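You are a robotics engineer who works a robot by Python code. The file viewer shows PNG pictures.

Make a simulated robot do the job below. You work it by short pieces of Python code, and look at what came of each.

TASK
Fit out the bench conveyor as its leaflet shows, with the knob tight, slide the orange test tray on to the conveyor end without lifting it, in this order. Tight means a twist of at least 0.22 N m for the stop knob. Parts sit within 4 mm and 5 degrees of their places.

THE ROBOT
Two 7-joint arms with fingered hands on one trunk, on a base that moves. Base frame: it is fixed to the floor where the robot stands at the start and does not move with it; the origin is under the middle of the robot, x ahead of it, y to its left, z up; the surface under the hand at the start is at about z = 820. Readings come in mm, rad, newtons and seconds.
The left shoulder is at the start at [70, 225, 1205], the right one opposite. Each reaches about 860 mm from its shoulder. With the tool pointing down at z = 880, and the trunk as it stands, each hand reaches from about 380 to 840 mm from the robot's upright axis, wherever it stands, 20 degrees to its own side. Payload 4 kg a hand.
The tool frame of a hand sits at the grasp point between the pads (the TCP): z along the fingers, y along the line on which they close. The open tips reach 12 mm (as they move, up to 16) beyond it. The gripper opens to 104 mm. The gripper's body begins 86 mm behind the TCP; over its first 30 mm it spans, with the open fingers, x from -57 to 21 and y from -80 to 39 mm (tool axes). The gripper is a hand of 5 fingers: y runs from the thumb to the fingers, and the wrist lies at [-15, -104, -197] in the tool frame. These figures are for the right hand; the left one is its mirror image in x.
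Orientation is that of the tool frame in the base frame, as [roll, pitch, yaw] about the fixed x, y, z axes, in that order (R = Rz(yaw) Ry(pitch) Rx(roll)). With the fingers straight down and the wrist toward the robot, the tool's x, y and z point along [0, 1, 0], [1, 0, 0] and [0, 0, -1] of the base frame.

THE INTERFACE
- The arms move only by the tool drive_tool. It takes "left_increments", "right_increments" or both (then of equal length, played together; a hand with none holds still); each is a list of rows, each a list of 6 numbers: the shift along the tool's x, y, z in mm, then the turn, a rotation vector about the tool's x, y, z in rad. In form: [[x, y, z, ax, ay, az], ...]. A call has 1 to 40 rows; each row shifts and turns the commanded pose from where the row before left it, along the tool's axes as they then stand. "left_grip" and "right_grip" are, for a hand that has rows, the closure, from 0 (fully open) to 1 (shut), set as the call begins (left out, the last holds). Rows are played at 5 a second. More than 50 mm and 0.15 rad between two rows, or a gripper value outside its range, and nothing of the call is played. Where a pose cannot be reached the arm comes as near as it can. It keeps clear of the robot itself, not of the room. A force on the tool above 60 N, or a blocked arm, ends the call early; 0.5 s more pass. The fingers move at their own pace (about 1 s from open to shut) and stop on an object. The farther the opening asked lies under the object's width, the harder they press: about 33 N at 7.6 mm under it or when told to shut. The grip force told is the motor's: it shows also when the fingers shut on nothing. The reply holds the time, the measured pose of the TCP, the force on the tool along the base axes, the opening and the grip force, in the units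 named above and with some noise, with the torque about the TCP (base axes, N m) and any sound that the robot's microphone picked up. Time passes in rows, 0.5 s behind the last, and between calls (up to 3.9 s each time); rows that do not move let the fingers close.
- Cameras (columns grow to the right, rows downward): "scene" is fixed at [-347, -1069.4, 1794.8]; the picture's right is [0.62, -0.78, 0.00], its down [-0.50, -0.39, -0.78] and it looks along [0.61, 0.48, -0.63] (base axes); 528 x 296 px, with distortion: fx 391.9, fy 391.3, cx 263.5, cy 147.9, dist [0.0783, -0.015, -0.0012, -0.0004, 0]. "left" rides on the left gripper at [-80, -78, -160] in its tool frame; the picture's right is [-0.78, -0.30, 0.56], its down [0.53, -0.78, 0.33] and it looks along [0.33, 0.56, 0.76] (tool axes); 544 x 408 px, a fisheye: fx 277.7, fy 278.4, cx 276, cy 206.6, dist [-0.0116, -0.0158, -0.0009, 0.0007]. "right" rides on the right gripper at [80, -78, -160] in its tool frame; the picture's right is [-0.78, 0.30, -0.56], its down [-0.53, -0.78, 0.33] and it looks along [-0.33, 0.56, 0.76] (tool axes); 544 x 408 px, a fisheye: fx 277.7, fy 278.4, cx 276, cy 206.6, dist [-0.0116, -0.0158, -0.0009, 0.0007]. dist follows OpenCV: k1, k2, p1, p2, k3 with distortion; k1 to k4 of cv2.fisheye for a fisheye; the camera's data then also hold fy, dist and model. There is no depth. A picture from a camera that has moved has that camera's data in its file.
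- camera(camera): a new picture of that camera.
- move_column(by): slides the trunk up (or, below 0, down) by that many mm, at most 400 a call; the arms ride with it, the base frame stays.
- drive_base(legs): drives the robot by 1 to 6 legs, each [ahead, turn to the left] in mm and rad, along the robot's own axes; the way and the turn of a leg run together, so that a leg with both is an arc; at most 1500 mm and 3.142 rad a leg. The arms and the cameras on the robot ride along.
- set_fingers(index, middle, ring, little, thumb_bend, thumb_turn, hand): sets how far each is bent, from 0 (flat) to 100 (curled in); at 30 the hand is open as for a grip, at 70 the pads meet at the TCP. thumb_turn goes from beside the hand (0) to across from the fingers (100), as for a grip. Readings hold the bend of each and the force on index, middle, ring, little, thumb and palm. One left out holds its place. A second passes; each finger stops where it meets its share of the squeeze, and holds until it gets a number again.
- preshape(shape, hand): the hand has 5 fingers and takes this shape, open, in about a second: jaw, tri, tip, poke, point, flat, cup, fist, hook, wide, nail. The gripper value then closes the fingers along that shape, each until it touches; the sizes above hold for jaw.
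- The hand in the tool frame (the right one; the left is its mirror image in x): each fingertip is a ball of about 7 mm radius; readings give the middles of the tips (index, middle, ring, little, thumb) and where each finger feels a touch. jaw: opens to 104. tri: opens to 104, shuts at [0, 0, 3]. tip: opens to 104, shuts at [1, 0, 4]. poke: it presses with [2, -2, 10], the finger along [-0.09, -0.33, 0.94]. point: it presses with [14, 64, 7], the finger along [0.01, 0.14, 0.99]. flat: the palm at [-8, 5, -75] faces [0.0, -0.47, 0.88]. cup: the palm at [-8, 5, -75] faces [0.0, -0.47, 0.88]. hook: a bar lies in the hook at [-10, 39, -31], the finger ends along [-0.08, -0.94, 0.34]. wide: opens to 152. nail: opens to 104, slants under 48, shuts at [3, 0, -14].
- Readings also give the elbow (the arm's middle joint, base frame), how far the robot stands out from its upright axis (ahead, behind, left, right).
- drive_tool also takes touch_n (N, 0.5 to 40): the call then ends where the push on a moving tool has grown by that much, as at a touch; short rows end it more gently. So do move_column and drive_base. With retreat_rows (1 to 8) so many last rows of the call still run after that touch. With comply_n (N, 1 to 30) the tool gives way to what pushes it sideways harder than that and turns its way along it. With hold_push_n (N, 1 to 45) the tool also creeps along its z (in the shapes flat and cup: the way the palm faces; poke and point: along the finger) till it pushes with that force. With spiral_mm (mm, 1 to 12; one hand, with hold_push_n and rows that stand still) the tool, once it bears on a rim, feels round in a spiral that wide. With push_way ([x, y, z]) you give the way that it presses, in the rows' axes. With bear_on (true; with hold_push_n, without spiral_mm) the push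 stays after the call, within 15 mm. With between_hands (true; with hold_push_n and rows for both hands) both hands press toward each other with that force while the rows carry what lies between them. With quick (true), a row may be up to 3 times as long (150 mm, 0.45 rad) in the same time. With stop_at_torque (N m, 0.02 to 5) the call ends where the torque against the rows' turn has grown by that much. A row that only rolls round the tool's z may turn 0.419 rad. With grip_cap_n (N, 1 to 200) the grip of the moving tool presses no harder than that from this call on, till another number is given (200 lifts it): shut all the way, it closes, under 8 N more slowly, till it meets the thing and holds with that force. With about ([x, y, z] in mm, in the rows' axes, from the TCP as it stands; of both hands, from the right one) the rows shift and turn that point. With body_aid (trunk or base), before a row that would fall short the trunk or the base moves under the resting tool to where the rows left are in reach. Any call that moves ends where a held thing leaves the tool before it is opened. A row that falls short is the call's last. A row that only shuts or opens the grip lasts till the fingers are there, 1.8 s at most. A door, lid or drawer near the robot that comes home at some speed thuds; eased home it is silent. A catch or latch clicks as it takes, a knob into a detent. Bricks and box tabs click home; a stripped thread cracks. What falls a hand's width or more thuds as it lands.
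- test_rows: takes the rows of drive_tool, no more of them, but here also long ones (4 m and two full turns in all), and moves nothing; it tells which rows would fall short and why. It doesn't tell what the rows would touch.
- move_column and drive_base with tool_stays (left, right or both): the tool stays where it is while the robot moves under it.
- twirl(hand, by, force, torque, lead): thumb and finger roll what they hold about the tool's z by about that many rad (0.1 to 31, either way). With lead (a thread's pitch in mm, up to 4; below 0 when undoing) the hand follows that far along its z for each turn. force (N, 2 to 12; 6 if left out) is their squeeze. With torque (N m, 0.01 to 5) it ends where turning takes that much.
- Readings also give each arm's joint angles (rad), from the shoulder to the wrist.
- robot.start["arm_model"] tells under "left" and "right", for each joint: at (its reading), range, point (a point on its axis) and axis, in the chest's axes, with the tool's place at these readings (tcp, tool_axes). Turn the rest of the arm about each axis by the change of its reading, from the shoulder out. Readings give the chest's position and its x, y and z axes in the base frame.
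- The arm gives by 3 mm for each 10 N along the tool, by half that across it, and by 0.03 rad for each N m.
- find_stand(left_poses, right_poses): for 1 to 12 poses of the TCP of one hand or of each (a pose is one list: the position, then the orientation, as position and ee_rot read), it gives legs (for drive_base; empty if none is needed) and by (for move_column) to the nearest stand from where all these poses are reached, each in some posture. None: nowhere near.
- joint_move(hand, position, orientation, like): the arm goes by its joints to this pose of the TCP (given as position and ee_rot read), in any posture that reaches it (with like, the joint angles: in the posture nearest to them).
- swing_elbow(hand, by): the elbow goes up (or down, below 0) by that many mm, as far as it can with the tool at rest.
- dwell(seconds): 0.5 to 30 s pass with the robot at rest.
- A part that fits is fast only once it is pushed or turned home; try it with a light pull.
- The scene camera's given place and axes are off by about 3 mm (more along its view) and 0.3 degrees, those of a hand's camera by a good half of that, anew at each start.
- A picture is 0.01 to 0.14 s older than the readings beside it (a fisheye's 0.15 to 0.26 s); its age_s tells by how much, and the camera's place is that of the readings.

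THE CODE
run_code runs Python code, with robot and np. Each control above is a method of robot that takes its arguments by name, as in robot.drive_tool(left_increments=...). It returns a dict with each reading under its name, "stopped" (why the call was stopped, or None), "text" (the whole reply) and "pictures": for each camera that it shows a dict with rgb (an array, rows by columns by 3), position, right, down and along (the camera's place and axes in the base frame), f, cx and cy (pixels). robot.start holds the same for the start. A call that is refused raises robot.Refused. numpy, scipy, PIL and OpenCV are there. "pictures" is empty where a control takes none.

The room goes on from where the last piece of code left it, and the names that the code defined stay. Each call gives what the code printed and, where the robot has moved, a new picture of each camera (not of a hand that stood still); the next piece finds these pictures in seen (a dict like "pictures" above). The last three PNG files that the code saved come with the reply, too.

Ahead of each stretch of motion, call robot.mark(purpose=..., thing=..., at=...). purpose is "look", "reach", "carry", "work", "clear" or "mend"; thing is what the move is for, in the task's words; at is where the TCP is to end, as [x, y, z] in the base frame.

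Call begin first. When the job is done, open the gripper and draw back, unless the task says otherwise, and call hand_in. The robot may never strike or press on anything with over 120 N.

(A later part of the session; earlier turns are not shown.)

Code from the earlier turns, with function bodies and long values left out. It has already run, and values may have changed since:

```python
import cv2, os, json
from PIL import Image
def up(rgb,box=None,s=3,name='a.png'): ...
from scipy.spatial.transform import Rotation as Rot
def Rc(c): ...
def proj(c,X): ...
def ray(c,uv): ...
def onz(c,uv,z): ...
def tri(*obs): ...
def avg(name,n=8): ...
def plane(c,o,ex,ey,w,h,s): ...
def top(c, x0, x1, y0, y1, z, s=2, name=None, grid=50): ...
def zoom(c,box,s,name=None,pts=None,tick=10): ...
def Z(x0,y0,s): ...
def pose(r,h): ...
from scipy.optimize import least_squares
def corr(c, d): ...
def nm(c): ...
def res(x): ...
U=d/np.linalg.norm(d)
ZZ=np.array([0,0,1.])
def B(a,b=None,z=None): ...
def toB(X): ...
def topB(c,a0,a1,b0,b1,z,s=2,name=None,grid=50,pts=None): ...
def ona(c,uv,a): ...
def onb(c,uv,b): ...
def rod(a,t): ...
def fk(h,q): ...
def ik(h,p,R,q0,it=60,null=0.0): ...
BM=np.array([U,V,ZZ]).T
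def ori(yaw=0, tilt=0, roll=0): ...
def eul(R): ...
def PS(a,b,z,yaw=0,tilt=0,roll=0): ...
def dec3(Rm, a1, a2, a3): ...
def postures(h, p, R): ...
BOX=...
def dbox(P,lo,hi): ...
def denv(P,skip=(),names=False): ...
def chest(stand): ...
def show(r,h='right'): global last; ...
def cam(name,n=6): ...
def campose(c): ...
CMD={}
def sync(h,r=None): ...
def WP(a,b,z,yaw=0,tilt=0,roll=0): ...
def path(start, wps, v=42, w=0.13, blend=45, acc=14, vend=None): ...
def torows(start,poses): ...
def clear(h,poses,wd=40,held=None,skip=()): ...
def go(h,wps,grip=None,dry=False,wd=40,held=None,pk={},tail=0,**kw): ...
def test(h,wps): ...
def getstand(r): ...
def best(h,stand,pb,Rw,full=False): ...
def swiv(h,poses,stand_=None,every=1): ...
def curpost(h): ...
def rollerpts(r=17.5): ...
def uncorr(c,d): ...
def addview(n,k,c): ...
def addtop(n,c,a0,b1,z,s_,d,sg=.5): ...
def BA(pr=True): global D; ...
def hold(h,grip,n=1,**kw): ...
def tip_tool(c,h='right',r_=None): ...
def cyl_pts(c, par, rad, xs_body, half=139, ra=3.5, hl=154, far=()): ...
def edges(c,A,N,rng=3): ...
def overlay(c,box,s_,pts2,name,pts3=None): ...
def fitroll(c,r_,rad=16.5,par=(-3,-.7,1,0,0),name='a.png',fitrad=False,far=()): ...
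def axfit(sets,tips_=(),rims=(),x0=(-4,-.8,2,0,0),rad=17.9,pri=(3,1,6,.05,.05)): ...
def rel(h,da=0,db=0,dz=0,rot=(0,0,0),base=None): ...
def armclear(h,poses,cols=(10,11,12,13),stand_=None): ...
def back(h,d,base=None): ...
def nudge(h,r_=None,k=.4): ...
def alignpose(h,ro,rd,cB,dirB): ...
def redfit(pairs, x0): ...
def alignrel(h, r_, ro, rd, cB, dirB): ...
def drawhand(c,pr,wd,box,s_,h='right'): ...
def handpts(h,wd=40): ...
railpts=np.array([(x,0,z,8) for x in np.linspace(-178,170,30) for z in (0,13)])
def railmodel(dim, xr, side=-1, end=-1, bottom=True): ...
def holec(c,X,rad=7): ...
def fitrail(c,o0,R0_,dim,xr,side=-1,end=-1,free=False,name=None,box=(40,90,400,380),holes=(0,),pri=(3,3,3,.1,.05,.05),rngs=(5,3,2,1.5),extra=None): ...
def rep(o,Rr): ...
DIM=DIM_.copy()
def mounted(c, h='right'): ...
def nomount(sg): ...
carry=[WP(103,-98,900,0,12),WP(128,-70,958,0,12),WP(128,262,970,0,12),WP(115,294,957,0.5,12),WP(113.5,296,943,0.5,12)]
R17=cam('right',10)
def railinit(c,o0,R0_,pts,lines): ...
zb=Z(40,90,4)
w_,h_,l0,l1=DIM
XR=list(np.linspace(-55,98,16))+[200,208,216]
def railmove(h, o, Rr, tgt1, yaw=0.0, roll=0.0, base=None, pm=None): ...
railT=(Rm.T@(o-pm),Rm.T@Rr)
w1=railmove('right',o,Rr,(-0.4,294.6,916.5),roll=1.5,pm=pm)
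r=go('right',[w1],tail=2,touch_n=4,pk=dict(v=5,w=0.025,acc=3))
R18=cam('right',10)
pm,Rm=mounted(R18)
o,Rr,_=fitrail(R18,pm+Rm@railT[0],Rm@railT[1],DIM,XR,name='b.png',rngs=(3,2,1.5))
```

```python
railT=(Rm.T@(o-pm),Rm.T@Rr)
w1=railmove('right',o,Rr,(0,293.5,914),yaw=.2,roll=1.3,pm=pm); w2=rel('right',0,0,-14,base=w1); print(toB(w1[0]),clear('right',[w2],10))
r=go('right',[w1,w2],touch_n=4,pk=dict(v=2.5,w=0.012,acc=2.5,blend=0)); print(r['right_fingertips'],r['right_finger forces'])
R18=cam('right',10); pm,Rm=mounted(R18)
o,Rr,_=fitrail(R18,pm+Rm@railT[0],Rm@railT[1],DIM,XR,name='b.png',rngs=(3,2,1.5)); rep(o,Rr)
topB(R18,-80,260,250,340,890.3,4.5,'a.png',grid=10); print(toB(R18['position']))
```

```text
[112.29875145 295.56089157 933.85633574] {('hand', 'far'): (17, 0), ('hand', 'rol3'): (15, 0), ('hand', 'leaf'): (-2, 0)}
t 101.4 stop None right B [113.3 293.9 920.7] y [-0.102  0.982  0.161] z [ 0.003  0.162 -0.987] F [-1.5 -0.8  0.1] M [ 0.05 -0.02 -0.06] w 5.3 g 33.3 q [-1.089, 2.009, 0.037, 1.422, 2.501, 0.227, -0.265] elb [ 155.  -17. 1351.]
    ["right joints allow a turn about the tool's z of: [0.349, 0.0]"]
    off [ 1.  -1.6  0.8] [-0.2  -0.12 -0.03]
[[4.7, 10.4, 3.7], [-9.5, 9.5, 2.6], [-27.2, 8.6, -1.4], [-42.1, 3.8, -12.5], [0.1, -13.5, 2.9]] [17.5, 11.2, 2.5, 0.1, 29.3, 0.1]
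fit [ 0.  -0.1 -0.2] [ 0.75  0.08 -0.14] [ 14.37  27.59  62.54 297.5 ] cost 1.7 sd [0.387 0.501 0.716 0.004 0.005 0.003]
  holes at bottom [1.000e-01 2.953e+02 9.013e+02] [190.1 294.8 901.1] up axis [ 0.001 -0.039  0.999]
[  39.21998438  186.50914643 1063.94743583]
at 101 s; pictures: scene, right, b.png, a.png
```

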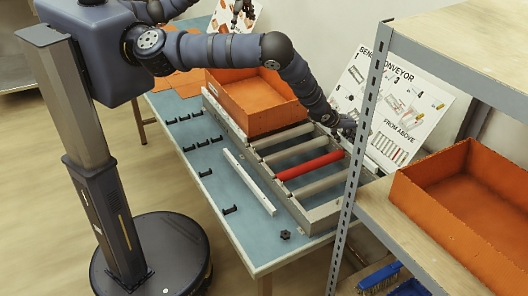

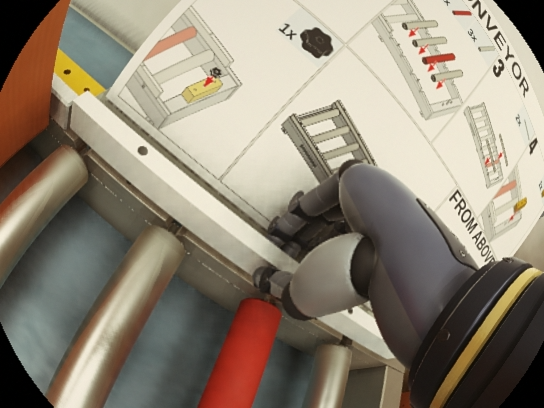

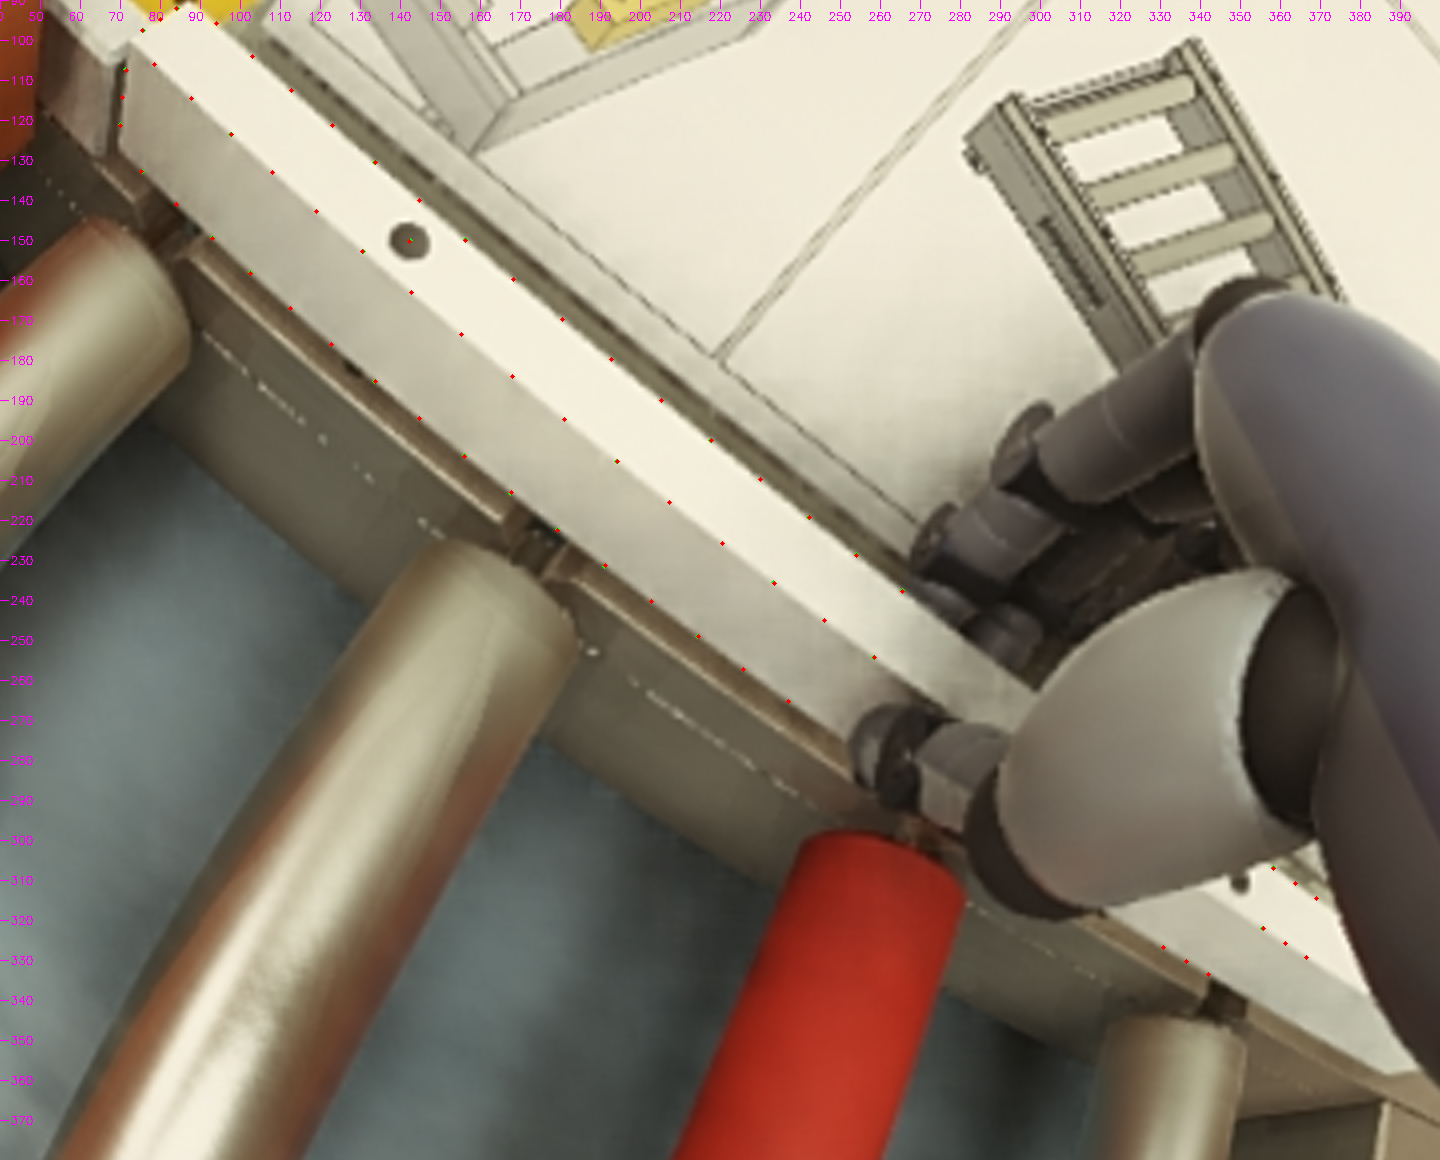

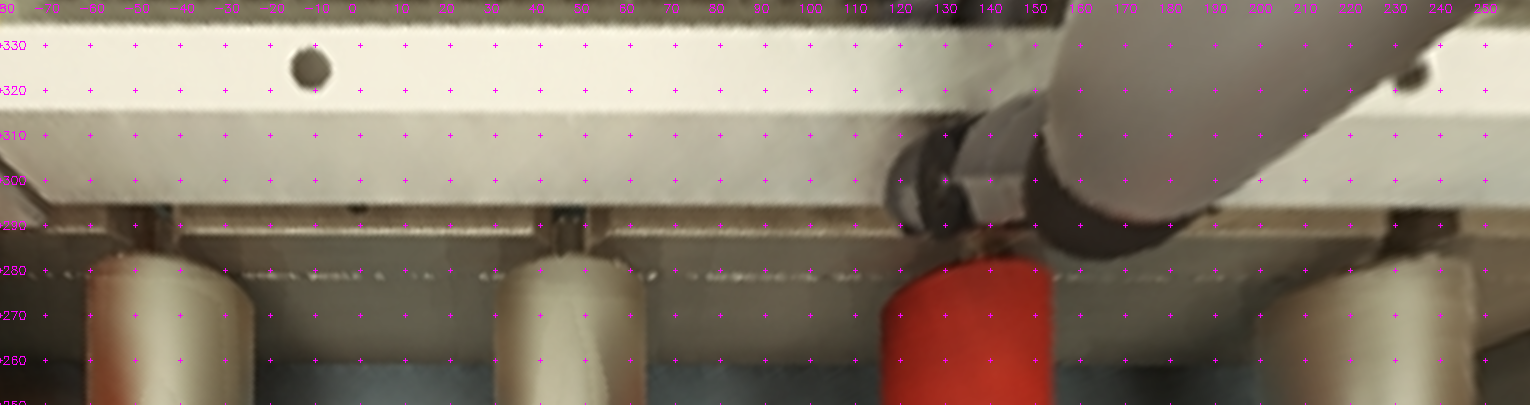

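```python
nudge('right')
robot.mark(purpose='carry',thing='side rail',at=rel('right',0,-2,1)[0].tolist())
r=go('right',[rel('right',0,-2,1)],grip=1-17.5/104,tail=2,pk=dict(v=2,acc=2)); print(r['right_fingertips'],r['right_finger forces'])
R18=cam('right',10)
o2,Rr2,_=fitrail(R18,B(0,294.5,918),BM,DIM,XR,name='b.png',rngs=(3,2,1.5)); rep(o2,Rr2)
```

```text
t 102.6 stop None right B [113.2 292.3 919.3] y [-0.102  0.982  0.159] z [ 0.004  0.16  -0.987] F [-0.3 -0.5  0.2] M [-0.01 -0.05  0.05] w 19.2 g 0.1 q [-1.077, 2.009, 0.023, 1.433, 2.505, 0.23, -0.267] elb [ 153.  -22. 1350.]
    ["right joints allow a turn about the tool's z of: [0.349, 0.0]"]
    off [ 0.5 -0.6 -1.9] [-0.23 -0.08 -0.02]
[[5.1, 17.4, 3.4], [-10.5, 16.9, 3.1], [-27.1, 16.6, -0.1], [-43.2, 18.3, -12.7], [0.4, -17.0, 2.8]] [0.2, 0.8, 0.0, 0.0, 0.0, 0.0]
fit [ 1.1 -1.9  5.2] [ 0.75 -0.57 -0.49] [ 14.37  27.59  62.54 297.5 ] cost 10.3 sd [0.453 0.675 0.934 0.005 0.006 0.005]
  holes at bottom [  1.3 293.8 894.5] [191.3 292.2 896.4] up axis [-0.01  -0.013  1.   ]
at 103 s; pictures: scene, right, b.png
```

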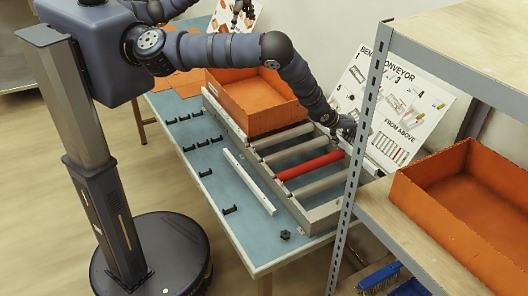

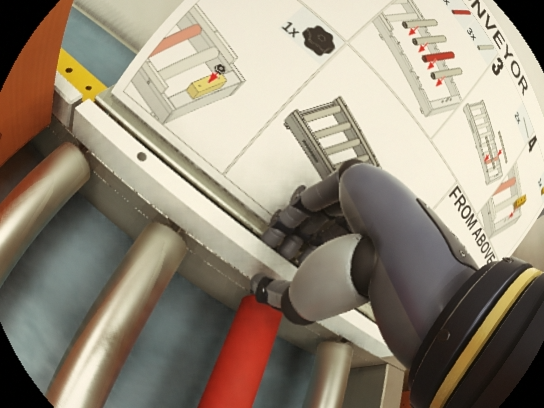

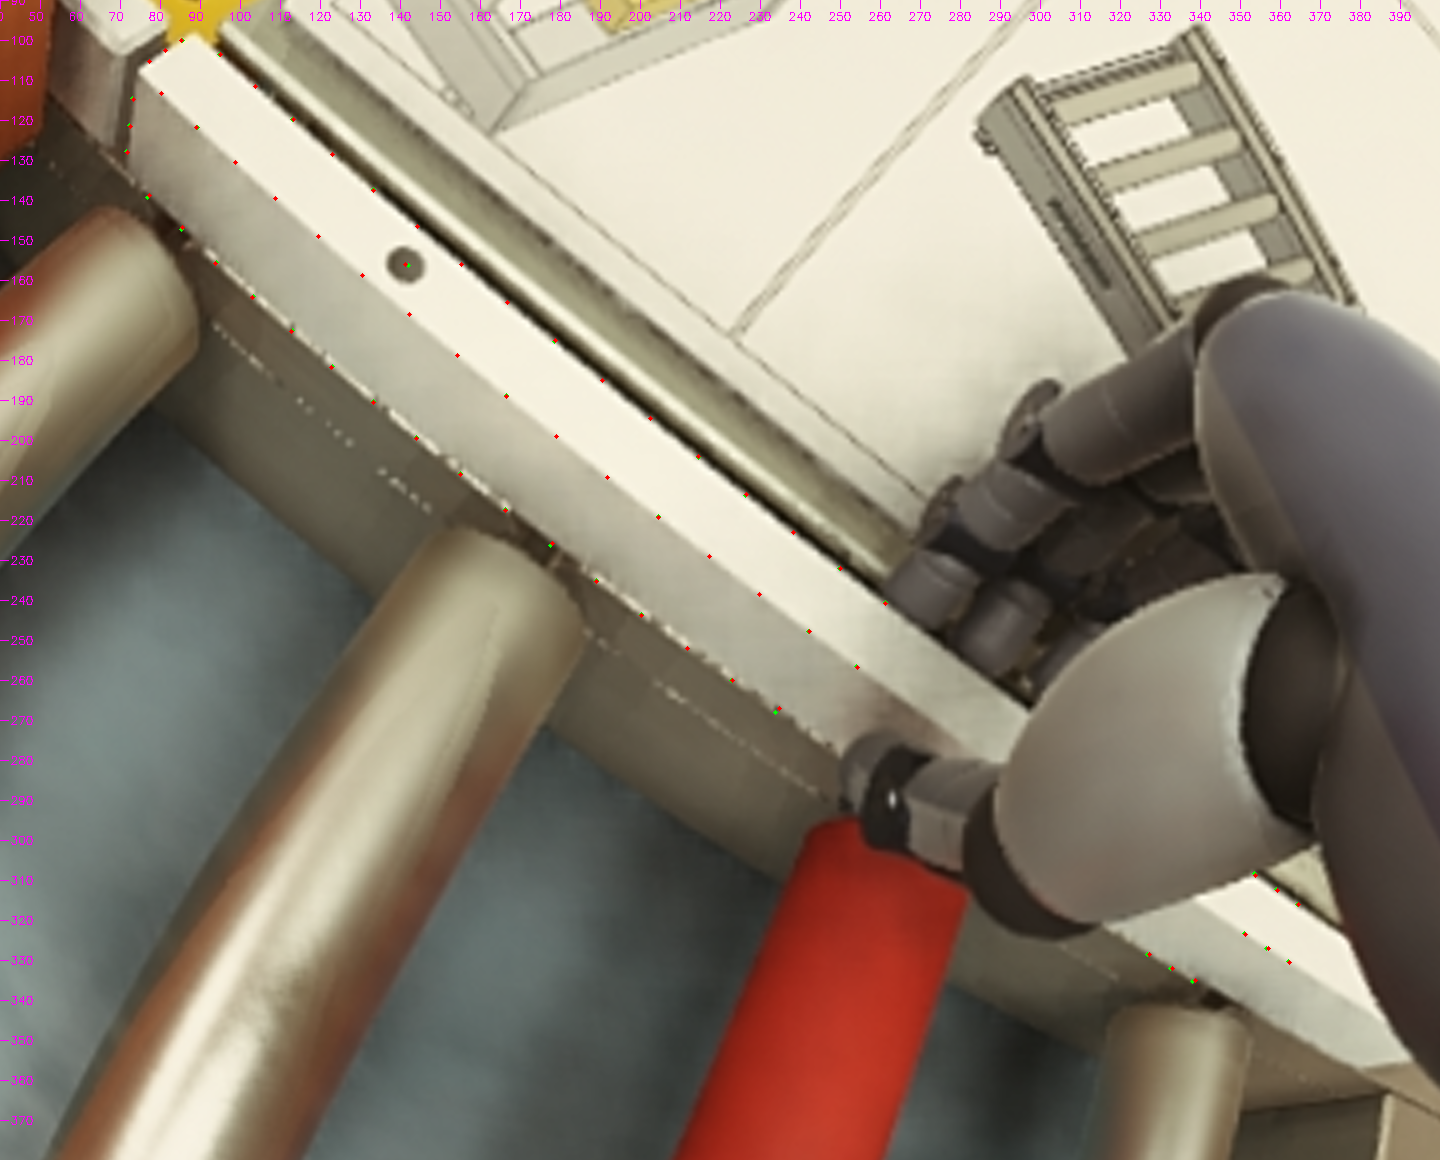

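```python
print('hole',[onb(R18,(141.5,156.3),b) for b in (293,294,295)],toB(R18['position']).round(1))
def frontB(c,a0,a1,z0,z1,b,s=4,name=None,grid=10):
    im=plane(c,B(a0,b,z1),U,-ZZ,a1-a0,z1-z0,s).copy(); col=(255,0,255)
    for z in np.arange(np.ceil(z0/grid)*grid,z1,grid):
        v=int(round((z1-z)*s)); cv2.putText(im,str(int(z)),(2,v+4),0,0.4,col,1)
        for a in np.arange(np.ceil(a0/grid)*grid,a1,grid): cv2.drawMarker(im,(int(round((a-a0)*s)),v),col,cv2.MARKER_CROSS,4,1)
    for a in np.arange(np.ceil(a0/grid/2)*grid*2,a1,grid*2): cv2.putText(im,str(int(a)),(int((a-a0)*s)-12,12),0,0.4,col,1)
    if name: Image.fromarray(im).save(name)
    return im
a=frontB(R18,-100,280,860,940,287,4); b=frontB(R17,-100,280,860,940,288,4); Image.fromarray(np.vstack([a,b])).save('a.png')
zoom(R18,(45,80,125,170),12,'b.png');
```

```text
hole [array([  1., 293., 922.]), array([  1., 294., 921.]), array([  0., 295., 920.])] [  39.6  184.2 1065. ]
at 103 s; pictures: a.png, b.png
```

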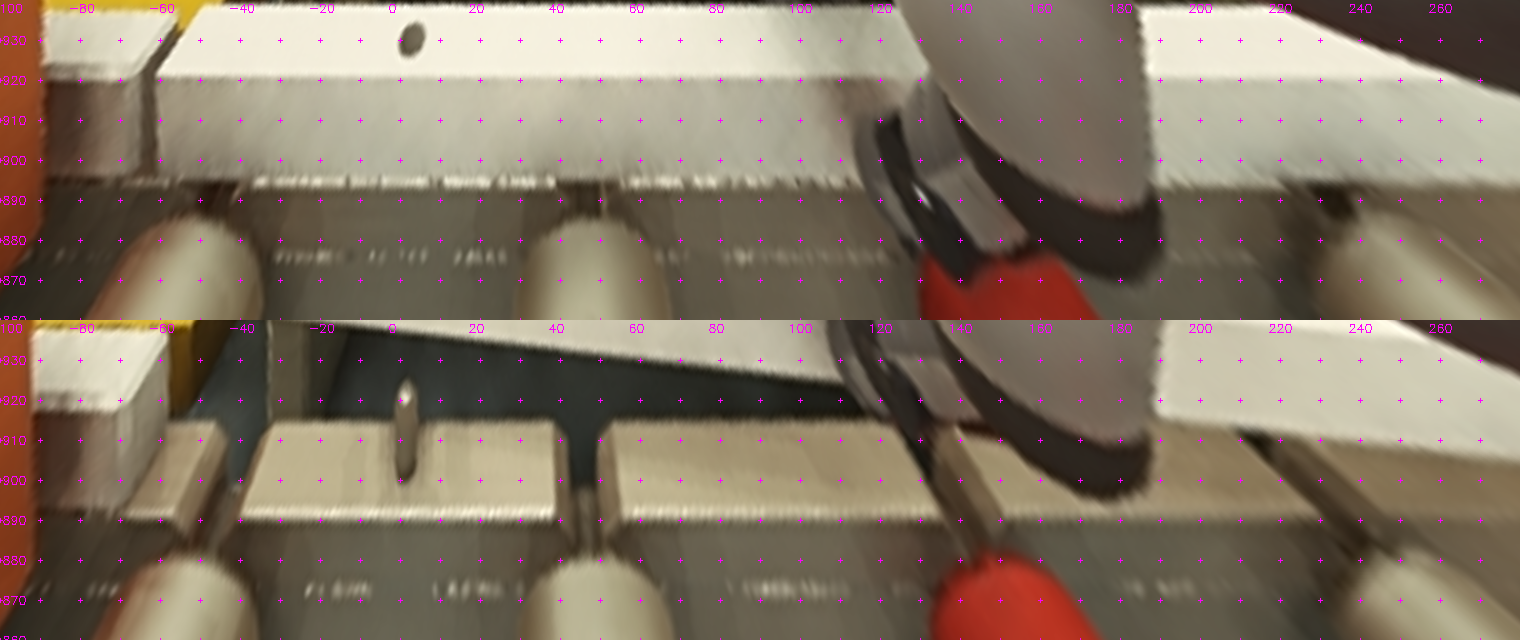

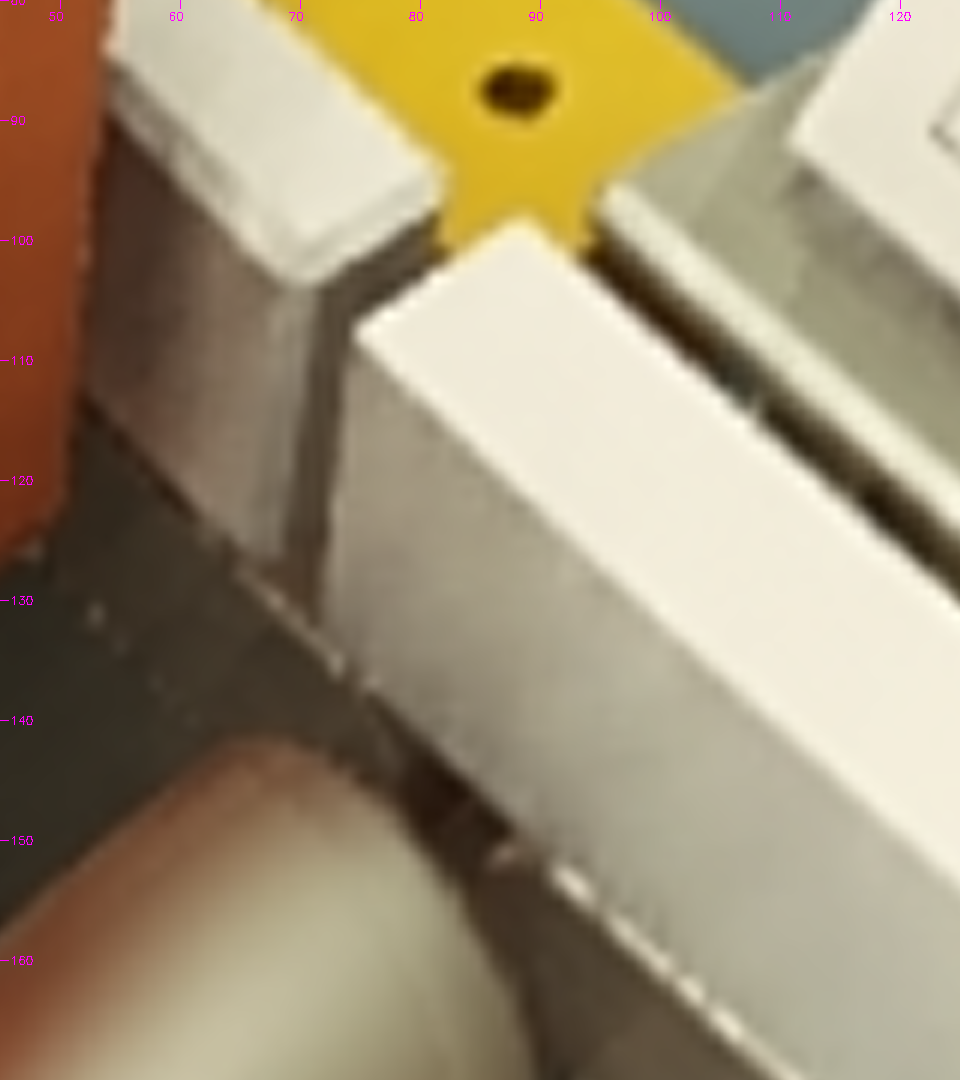

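```python
BOX['railF']=([-63,287,890],[298,301.5,918]); del BOX['railA']
nudge('right')
nxt=[WP(113,286,945,5,9),WP(110,230,985,20,5),WP(100,70,990,100,0),WP(64,-55,935,175,-6),WP(60.5,-62,880,180,-6)]
ps_=go('right',nxt,dry=True,wd=24); print(armclear('right',ps_,cols=(3,5,7,9,11,12)))
ps2=path(ps_[-1],[WP(60.5,-62,840.5,180,-6)]); print(clear('right',ps2,24))
carry=[WP(66,-66,915,180,-6),WP(125,-50,970,150,-4),WP(135,-15,970,30,-4),WP(116,-2,960,4,-6),WP(114,-1.5,943,4,-6)]
ps3=path(ps2[-1],carry,v=36,acc=8,vend=7,blend=30); print(len(ps3),clear('right',ps3,15,railpts))
swiv('right',ps_+ps2+ps3,every=4)
print(robot.test_rows(right_increments=torows(CMD['right'],ps_[1::2]+[ps_[-1],ps2[-1]]+ps3[1::2]+[ps3[-1],WP(114,-1.5,908,4,-6)]))['text'])
```

```text
28 rows {('hand', 'far'): (28, 0), ('hand', 'rol3'): (23, 0), ('hand', 'railF'): (6, 0), ('hand', 'leaf'): (2, 0), ('hand', 'near'): (20, 27)}
every row is in reach
right fingertips at the last pose, as now bent (base frame): [[374.0, -422.0, 872.0], [381.0, -406.0, 873.0], [387.0, -392.0, 877.0], [390.0, -376.0, 888.0], [408.0, -429.0, 877.0]]
{3: (105, 'tray', 27), 5: (105, 'tray', 27), 7: (105, 'tray', 27), 9: (105, 'tray', 27), 11: (105, 'tray', 27), 12: (105, 'tray', 27)}
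{('hand', 'near'): (8, 2), ('hand', 'table'): (7, 2), ('hand', 'rol2'): (22, 2)}
31 {('hand', 'table'): (13, 0), ('hand', 'near'): (12, 0), ('hand', 'rol2'): (26, 0), ('held', 'table'): (4, 0), ('held', 'fixN'): (2, 5), ('held', 'tray'): (14, 6), ('held', 'rol2'): (30, 30), ('held', 'rol4'): (27, 30), ('held', 'rol3'): (28, 30)}
 0 [113. 290. 930.] 505  0|----................................ 1|--.--............................... 2|......####+-...-++--......-++##+--.. 3|......##############++++#######+--..
 4 [109. 215. 985.] 467  0|+######++-...-....................-- 1|+###.+##+-...-....................-- 2|--..-....++++######+-....-+######++- 3|--.......##########++---+++######++-
 8 [105. 157. 987.] 474  0|+########+----...................--+ 1|+##-.-###+----...................--+ 2|----.....+######+-.........-++###+++ 3|----.....+######+-.........-++###+++
12 [102.  99. 989.] 474  0|+########+----...................--+ 1|++...-###+----...................--+ 2|----.....+###+-.............-+###+++ 3|--.......+###+-.................---+
16 [ 93.  46. 980.] 455  0|+########+---.....................-- 1|-...+####+---....................... 2|----.....+#+-..............-++###++- 3|-........+#+-..............-+++--...
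20 [ 79.  -1. 959.] 416  0|++######+-.........................- 1|..-+####+-.........................- 2|-...-....++-..............-+####++-- 3|....-....++-..............-+####++--
24 [ 66. -49. 936.] 362  0|-+######-........................... 1|.-+#####-........................... 2|........-+-.............--+++##++--. 3|........-+-.............--+++##++--.
28 [ 61. -62. 870.] 378  0|---+++.............................. 1|.--+++.............................. 2|......####+-...........----++++--... 3|......####+-...........----++++--...
32 [ 62. -63. 859.] 385  0|.-----.............................. 1|.-----.............................. 2|......####+-...........----++++-.... 3|......####+-...........----++++-....
36 [ 95. -58. 942.] 371  0|+#######+--........................- 1|.-+#####+--......................... 2|----.....+-.............-++####+++-- 3|.---.....+-.............-++####+++-.
40 [126. -46. 970.] 403  0|+#########+-......................-+ 1|..-#######+-......................-. 2|++-.......+-..............-+######++ 3|..-.......+-..............-+######+.
44 [129. -37. 970.] 407  0|###########+-...................--++ 1|-..-#######+-...................---. 2|#-........-+-..............-+####### 3|-.........-+-..............-+###++-.
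48 [131. -29. 970.] 393  0|#########++--...................-+++ 1|--..+####++--...................-... 2|+.........-+#+-............-+####### 3|-.........-+#+-............------...
52 [133. -21. 970.] 365  0|#######+++--....................-++# 1|-+#.-##+++--........................ 2|-.........-+##+-...........-+####### 3|-.........-+##+-...........--.......
56 [128. -10. 966.] 326  0|#####-...--.....................--++ 1|..-####++--.....................--.. 2|-.........--++#++-........-++####### 3|..........-+###++-........-++#++--..
60 [114.  -2. 947.] 310  0|+++..++++--......................-++ 1|-++++++++--......................--. 2|+-........-...-+++--....--++++++++++ 3|--........-+++++++---..---+++++++--.
61 [114.  -2. 943.] 312  0|+++..++++--.....................--++ 1|-++++++++--.....................--.. 2|+-........-...-+++--....--++++++++++ 3|--........-+++++++--------+++++++-..
every row is in reach
right fingertips at the last pose, as now bent (base frame): [[445.0, -495.0, 901.0], [440.0, -511.0, 902.0], [434.0, -526.0, 905.0], [432.0, -542.0, 917.0], [411.0, -490.0, 906.0]]
at 103 s; pictures: scene
```

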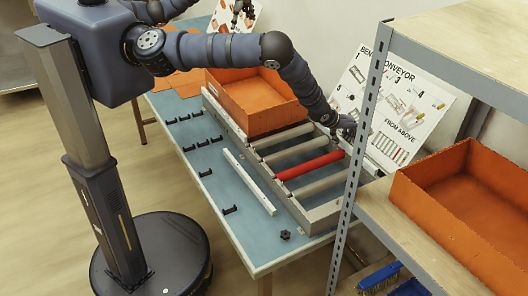

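```python
robot.mark(purpose='reach',thing='second side rail',at=B(60.5,-62,840.5).tolist())
nxt=[WP(113,289,945,5,9)]+nxt[1:]
r=go('right',nxt,tail=2,pk=dict(blend=30,acc=10)); curpost('right'); nudge('right')
R19=cam('right')
topB(R19,-140,330,-140,30,848.3,3.2,'a.png',grid=25,pts=[(-16,-62.3),(174.5,-62)]);
```

```text
t 109.0 stop None right B [ 61.  -63.1 878.3] y [-0.001 -0.994 -0.108] z [-0.003  0.108 -0.994] F [ 0.  -0.5 -0.7] M [-0.03  0.02 -0.03] w 17.7 g 0.1 q [0.443, 1.59, -1.244, 2.032, 1.635, -1.215, -2.4] elb [ 232. -123. 1293.]
    ["right joints allow a turn about the tool's z of: [2.618, -1.396]"]
    off [ 0.5 -1.1 -1.7] [ 0.22  0.17 -0.05]
branch 1 col 5.5 score 1.6146746894576047
at 109 s; pictures: scene, right, a.png
```

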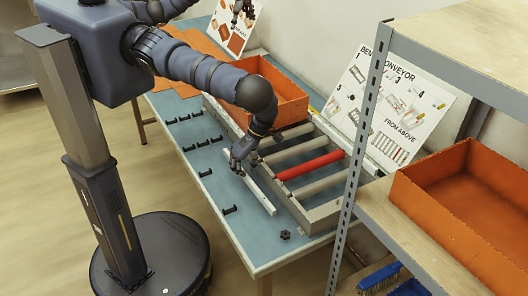

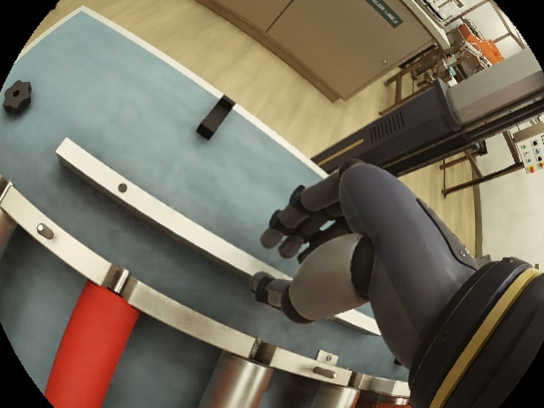

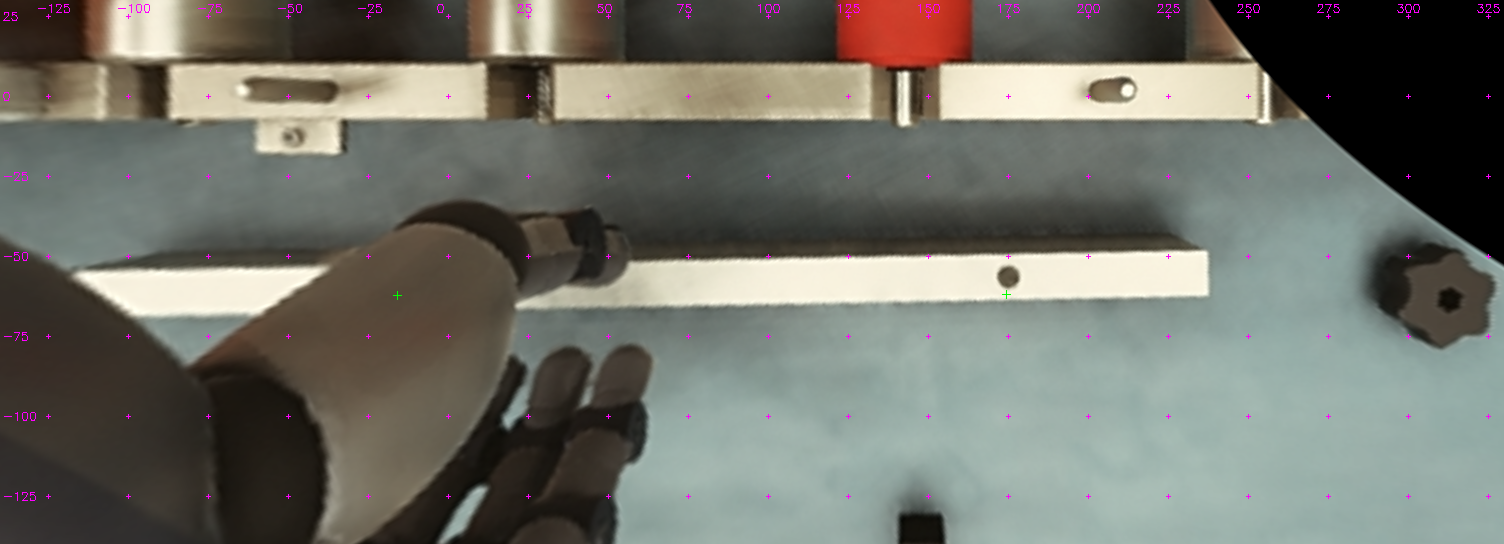

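```python
r=go('right',[WP(60.5,-60,858,184,-8),WP(60.5,-60,840.5,184,-8)],grip=0.76,touch_n=6,pk=dict(v=10,w=.04,acc=8,blend=8)); print(r['right_fingertips'])
if not r['stopped']:
    nudge('right'); r=hold('right',1.0,2); nudge('right')
    R20=cam('right'); pm,Rm=mounted(R20)
    zoom(R20,(40,90,400,380),4,'a.png',tick=20)
    carry=[WP(66,-64,900,184,-8),WP(100,-62,955,184,-8),WP(135,-50,975,160,-6),WP(140,-15,975,30,-6),WP(117,-2,962,4,-8),WP(114,-1.5,943,4,-8)]
    ps3=go('right',carry,dry=True,wd=15,held=railpts,pk=dict(v=36,acc=8,vend=7,blend=25))
```

```text
t 111.0 stop None right B [ 60.5 -60.  839.2] y [ 0.07  -0.988 -0.137] z [-0.012  0.137 -0.991] F [-0.5 -0.7  0. ] M [ 0.02 -0.03 -0.01] w 23.4 g 0.1 q [0.405, 1.503, -1.271, 1.965, 1.527, -1.169, -2.426] elb [ 224. -113. 1266.]
    ["right joints allow a turn about the tool's z of: [1.396, -1.396]"]
    off [ 0.   0.  -1.3] [-0.12  0.11  0.08]
[[5.5, 19.9, 4.5], [-11.1, 18.8, 4.4], [-26.5, 19.8, 0.5], [-43.5, 22.2, -12.2], [-0.2, -20.2, 3.2]]
t 113.0 stop None right B [ 62.4 -58.2 840.7] y [ 0.072 -0.988 -0.137] z [-0.01   0.137 -0.991] F [-0.2 -1.6  2.1] M [-0.05 -0.07  0.03] w 6.3 g 33.3 q [0.405, 1.501, -1.269, 1.962, 1.527, -1.173, -2.428] elb [ 221. -114. 1268.]
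    ["right joints allow a turn about the tool's z of: [1.396, -1.396]"]
    tips [[6.2, 11.5, 4.2], [-11.2, 9.7, 4.0], [-26.7, 7.5, 0.1], [-43.0, 7.4, -11.6], [2.2, -10.6, 2.4]] ff [19.4, 7.3, 3.8, 0.1, 30.2, 0.1]
33 rows {('hand', 'table'): (12, 0), ('hand', 'near'): (12, 0), ('hand', 'rol2'): (25, 0), ('held', 'table'): (4, 0), ('held', 'near'): (30, 0), ('held', 'fixN'): (10, 32), ('held', 'tray'): (29, 32), ('held', 'rol2'): (30, 32), ('held', 'rol4'): (27, 32), ('held', 'rol3'): (28, 32)}
every row is in reach
right fingertips at the last pose, as now bent (base frame): [[439.0, -492.0, 937.0], [432.0, -508.0, 937.0], [426.0, -522.0, 941.0], [421.0, -538.0, 953.0], [417.0, -489.0, 942.0]]
at 113 s; pictures: scene, right, a.png
```

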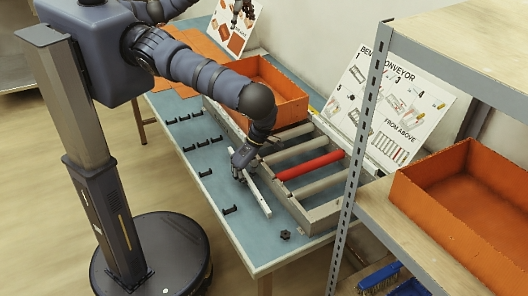

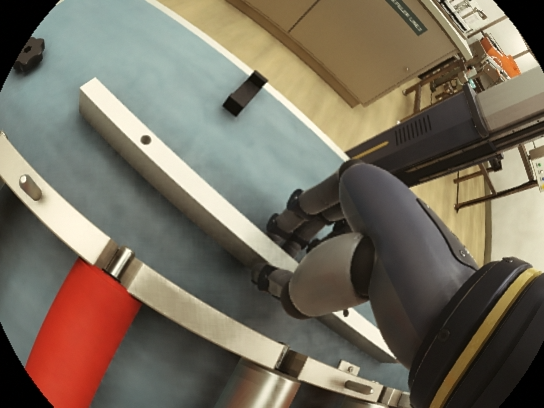

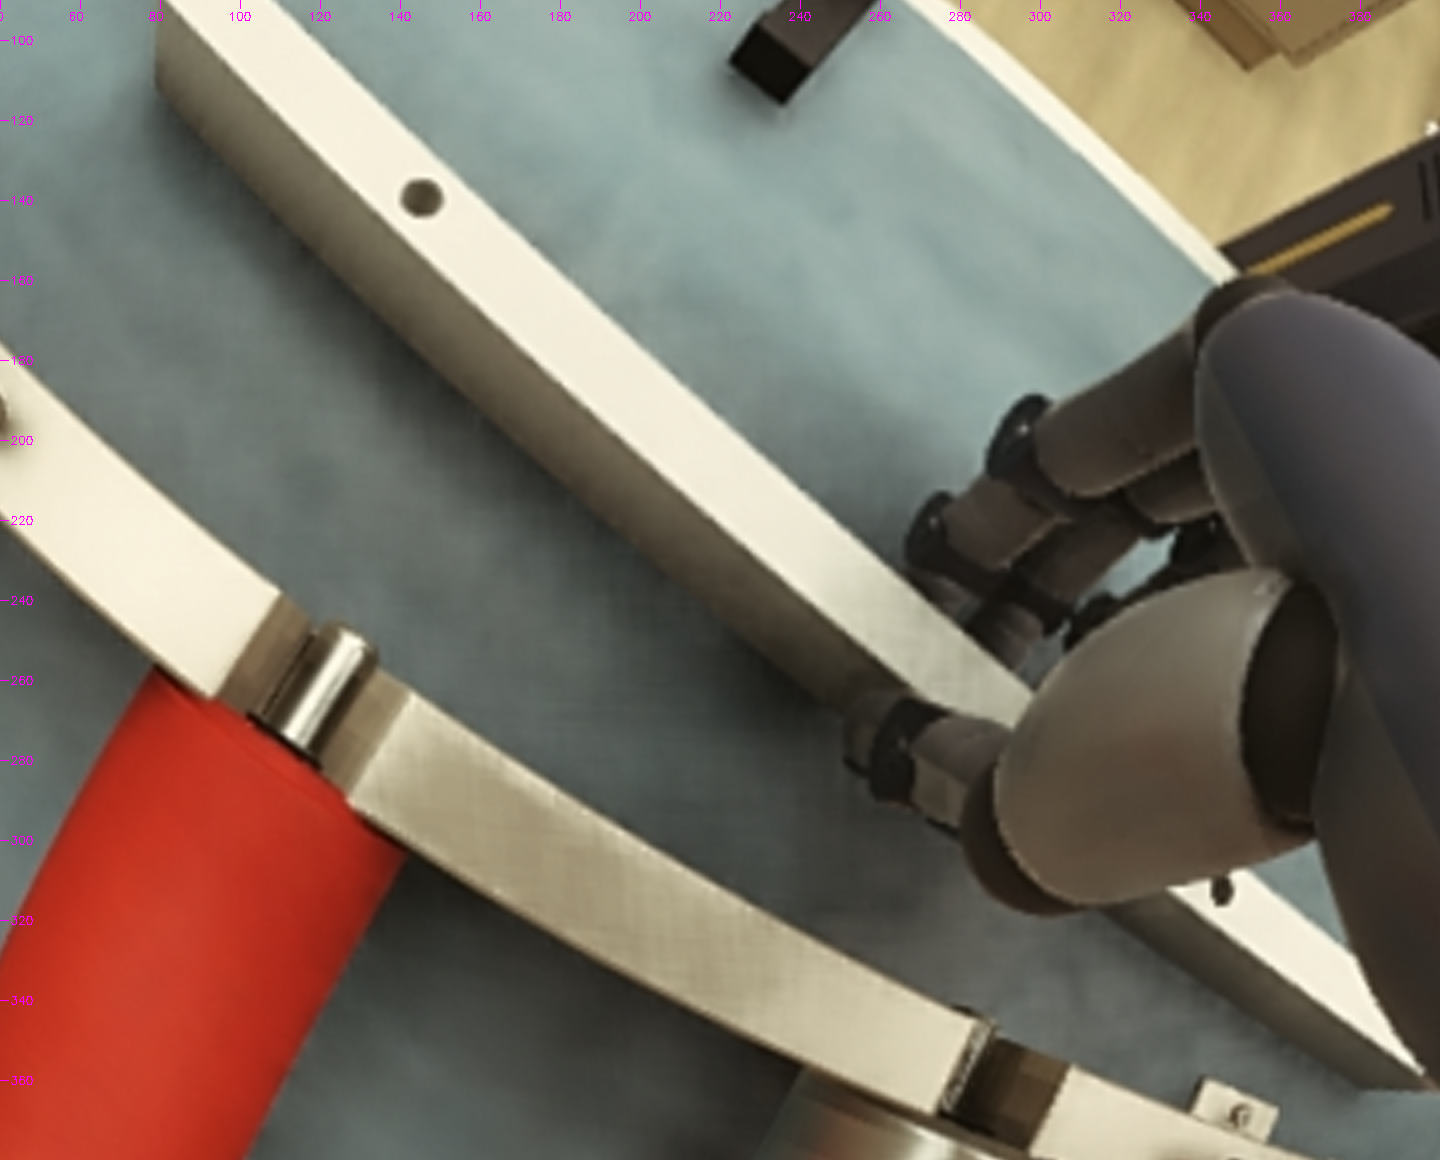

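```python
Rf=BM@Rot.from_euler('z',178,degrees=True).as_matrix()
o,Rr=railinit(R20,B(175,-63,848.3),Rf,[((0,0,0),zb(422,198)),((190,0,0),zb(1221,889)),((-l0,-w_/2,-h_),zb(156,88))],
   [((-w_/2,-h_),zb(500,440)),((-w_/2,0),zb(905,685)),((w_/2,0),zb(1030,690)),((-w_/2,0),zb(300,150)),((w_/2,0),zb(400,128)),((-w_/2,-h_),zb(1360,1085))])
XR=list(np.linspace(-55,98,16))+[205,215,225,235]
o,Rr,_=fitrail(R20,o,Rr,DIM,XR,name='b.png',rngs=(2.5,2,1.5),holes=(0,190),box=(40,60,400,380)); rep(o,Rr)
pm,Rm=mounted(R20); railT=(Rm.T@(o-pm),Rm.T@Rr)
wend=railmove('right',o,Rr,(0,-1.5,923),pm=pm); Rb=BM.T@wend[1]; print(toB(wend[0]).round(1),np.degrees(np.arctan2(-Rb[0,1],Rb[1,1])),Rb[:,2].round(3))
```

```text
init [-0.6  0.1  1.6] [-6.   0.  -2.7] [-1.   1.3 -0.   0.1 -1.2  0.9 -2.6 -0.4  0.1 -1.5 -0.1  0.6 -0.2  0.
  0.5 -0.5  0.  -0.5]
fit [-0.3  0.4 -0.4] [-0.33  0.21 -0.1 ] [ 14.37  27.59  62.54 297.5 ] cost 5.5 sd [0.292 0.17  0.301 0.004 0.003 0.002]
  holes at bottom [175.7 -67.  822.1] [-13.6 -51.  821.8] up axis [-0.011 -0.11   0.994]
[ 1.158e+02 -6.000e-01  9.415e+02] 8.829199415352857 [ 0.023 -0.025 -0.999]
at 113 s; pictures: b.png
```

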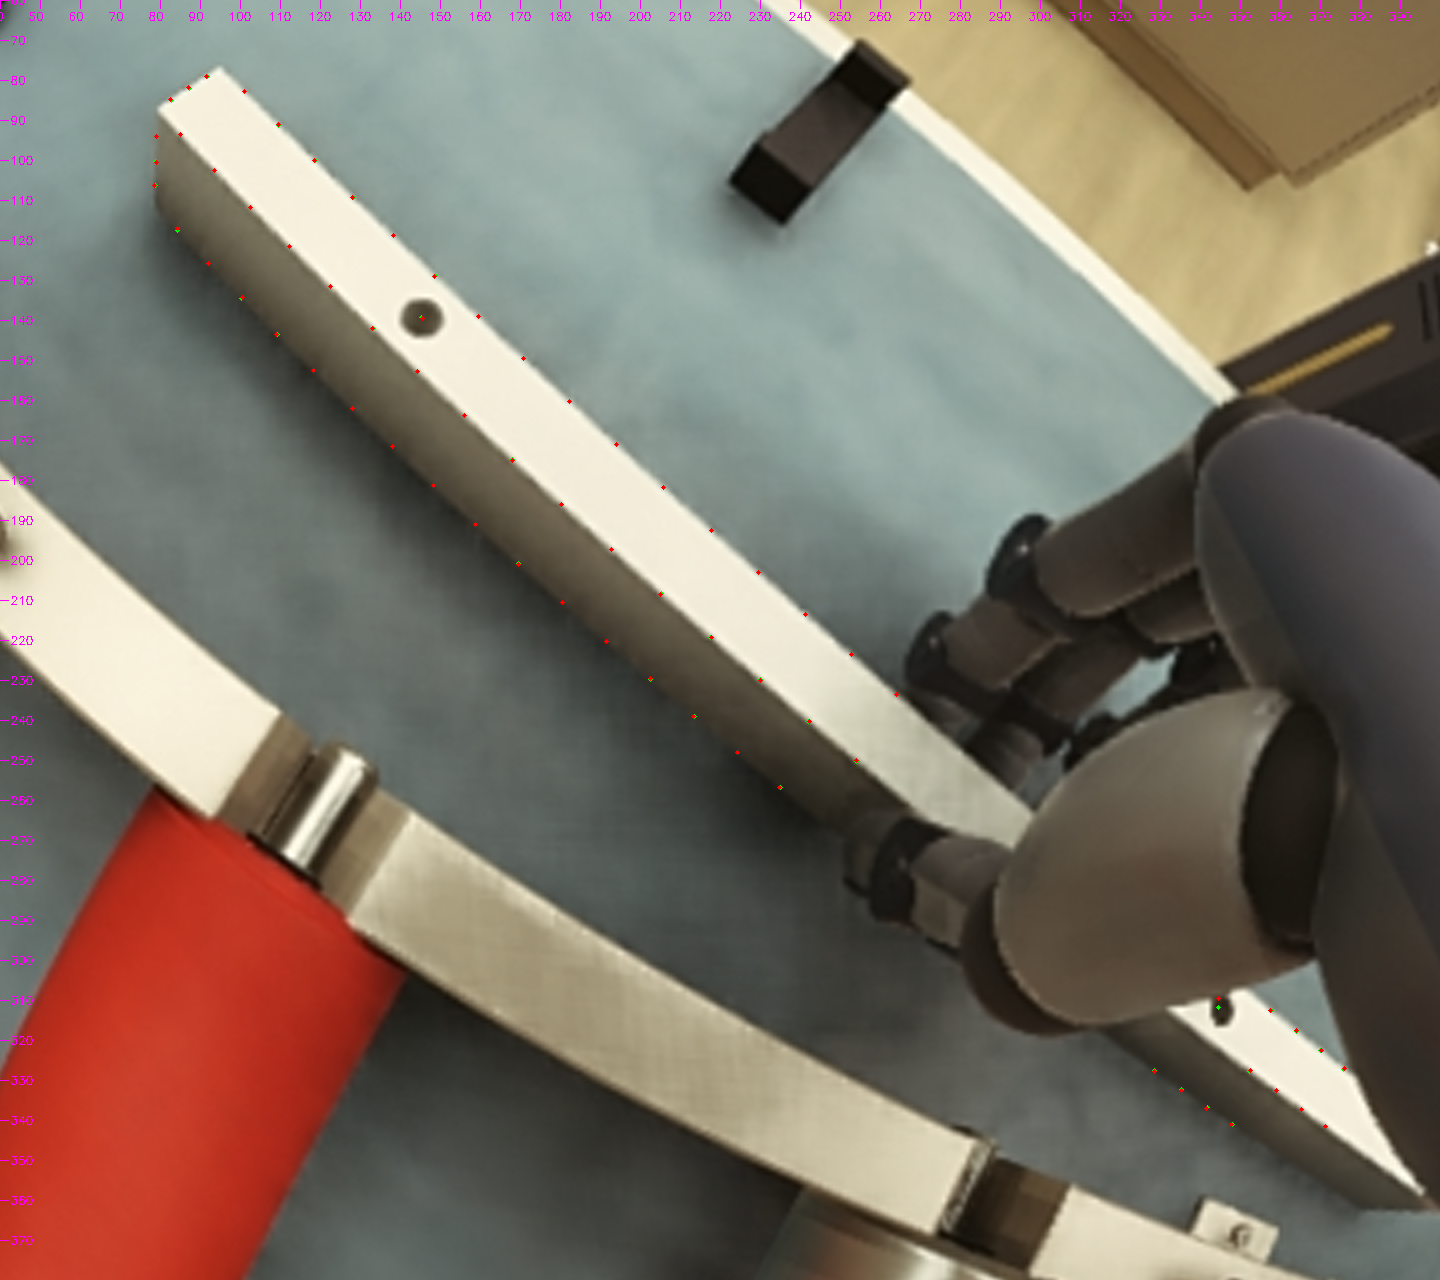

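```python
XR=list(np.linspace(-55,98,16))+[205,215,225]
o,Rr,_=fitrail(R20,o,Rr,DIM,XR,rngs=(2,1.5)); railT=(Rm.T@(o-pm),Rm.T@Rr)
wend=railmove('right',o,Rr,(0,-1.5,924),pm=pm)
hp=np.array([list(railT[0]+railT[1]@[x,0,z])+[8] for x in np.linspace(-56,291,30) for z in (-7,-21)])
carry=[WP(66,-66,900,185,-6),WP(100,-66,955,186,-4),WP(135,-52,975,165,-2),WP(140,-15,975,35,-2),rel('right',3,0,19,base=wend),wend]
ps3=path(CMD['right'],carry,v=36,acc=8,vend=7,blend=25); print(len(ps3),clear('right',ps3,15,hp))
t_=robot.test_rows(right_increments=torows(CMD['right'],ps3+[rel('right',0,0,-36,base=wend)]))['text']; print(t_)
if 'every row' in t_:
    robot.mark(purpose='carry',thing='second side rail',at=rel('right',0,0,-33,base=wend)[0].tolist())
    r=go('right',carry,tail=3,pk=dict(v=36,acc=8,vend=7,blend=25)); curpost('right'); print(r['right_fingertips'],r['right_finger forces']); nudge('right')
    R21=cam('right',10); pm,Rm=mounted(R21)
    o,Rr,_=fitrail(R21,pm+Rm@railT[0],Rm@railT[1],DIM,XR,name='b.png',rngs=(4,3,2,1.5),box=(40,60,400,380)); rep(o,Rr)
    topB(R21,-80,260,-40,50,890.3,4.5,'a.png',grid=10); print(toB(R21['position']))
```

```text
fit [ 0.1 -0.2  0.3] [ 0.06 -0.05 -0.03] [ 14.37  27.59  62.54 297.5 ] cost 2.6 sd [0.302 0.458 0.867 0.004 0.005 0.003]
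32 {('hand', 'table'): (12, 0), ('hand', 'near'): (12, 0), ('hand', 'rol2'): (25, 0), ('held', 'table'): (4, 0), ('held', 'near'): (27, 0), ('held', 'fixN'): (8, 31), ('held', 'tray'): (20, 31), ('held', 'rol1'): (28, 31), ('held', 'rol2'): (28, 31), ('held', 'rol4'): (27, 31), ('held', 'rol3'): (28, 31)}
every row is in reach
right fingertips at the last pose, as now bent (base frame): [[440.0, -493.0, 901.0], [434.0, -509.0, 902.0], [429.0, -524.0, 906.0], [424.0, -540.0, 918.0], [417.0, -492.0, 904.0]]
t 120.1 stop None right B [ 1.163e+02 -5.000e-01  9.404e+02] y [-0.155  0.987 -0.027] z [ 0.021 -0.024 -1.   ] F [-0.1 -0.6 -1.4] M [-0.03  0.04  0.01] w 5.8 g 33.1 q [0.347, 2.053, -1.538, 2.255, 2.574, 0.419, -0.812] elb [ 226. -187. 1427.]
    ["right joints allow a turn about the tool's z of: [0.349, -0.349]"]
    off [ 0.6 -0.1 -1.8] [0.16 0.09 0.08]
branch 0 col 2.5 score 0.907661471804165
[[6.2, 11.5, 4.2], [-12.1, 9.5, 4.8], [-26.7, 7.5, 0.1], [-43.0, 7.4, -11.6], [-0.3, -10.8, 2.1]] [18.4, 8.0, 5.5, 0.1, 32.0, 0.0]
fit [ 0.9 -0.3  0.1] [-1.92 -1.96  1.87] [ 14.37  27.59  62.54 297.5 ] cost 3.8 sd [0.57  0.436 0.89  0.004 0.007 0.003]
  holes at bottom [  2.2  -5.2 919.5] [191.9   1.5 925.8] up axis [-0.034  0.033  0.999]
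[  44.610908    -84.4356581  1101.87837493]
at 120 s; pictures: scene, right, b.png, a.png
```

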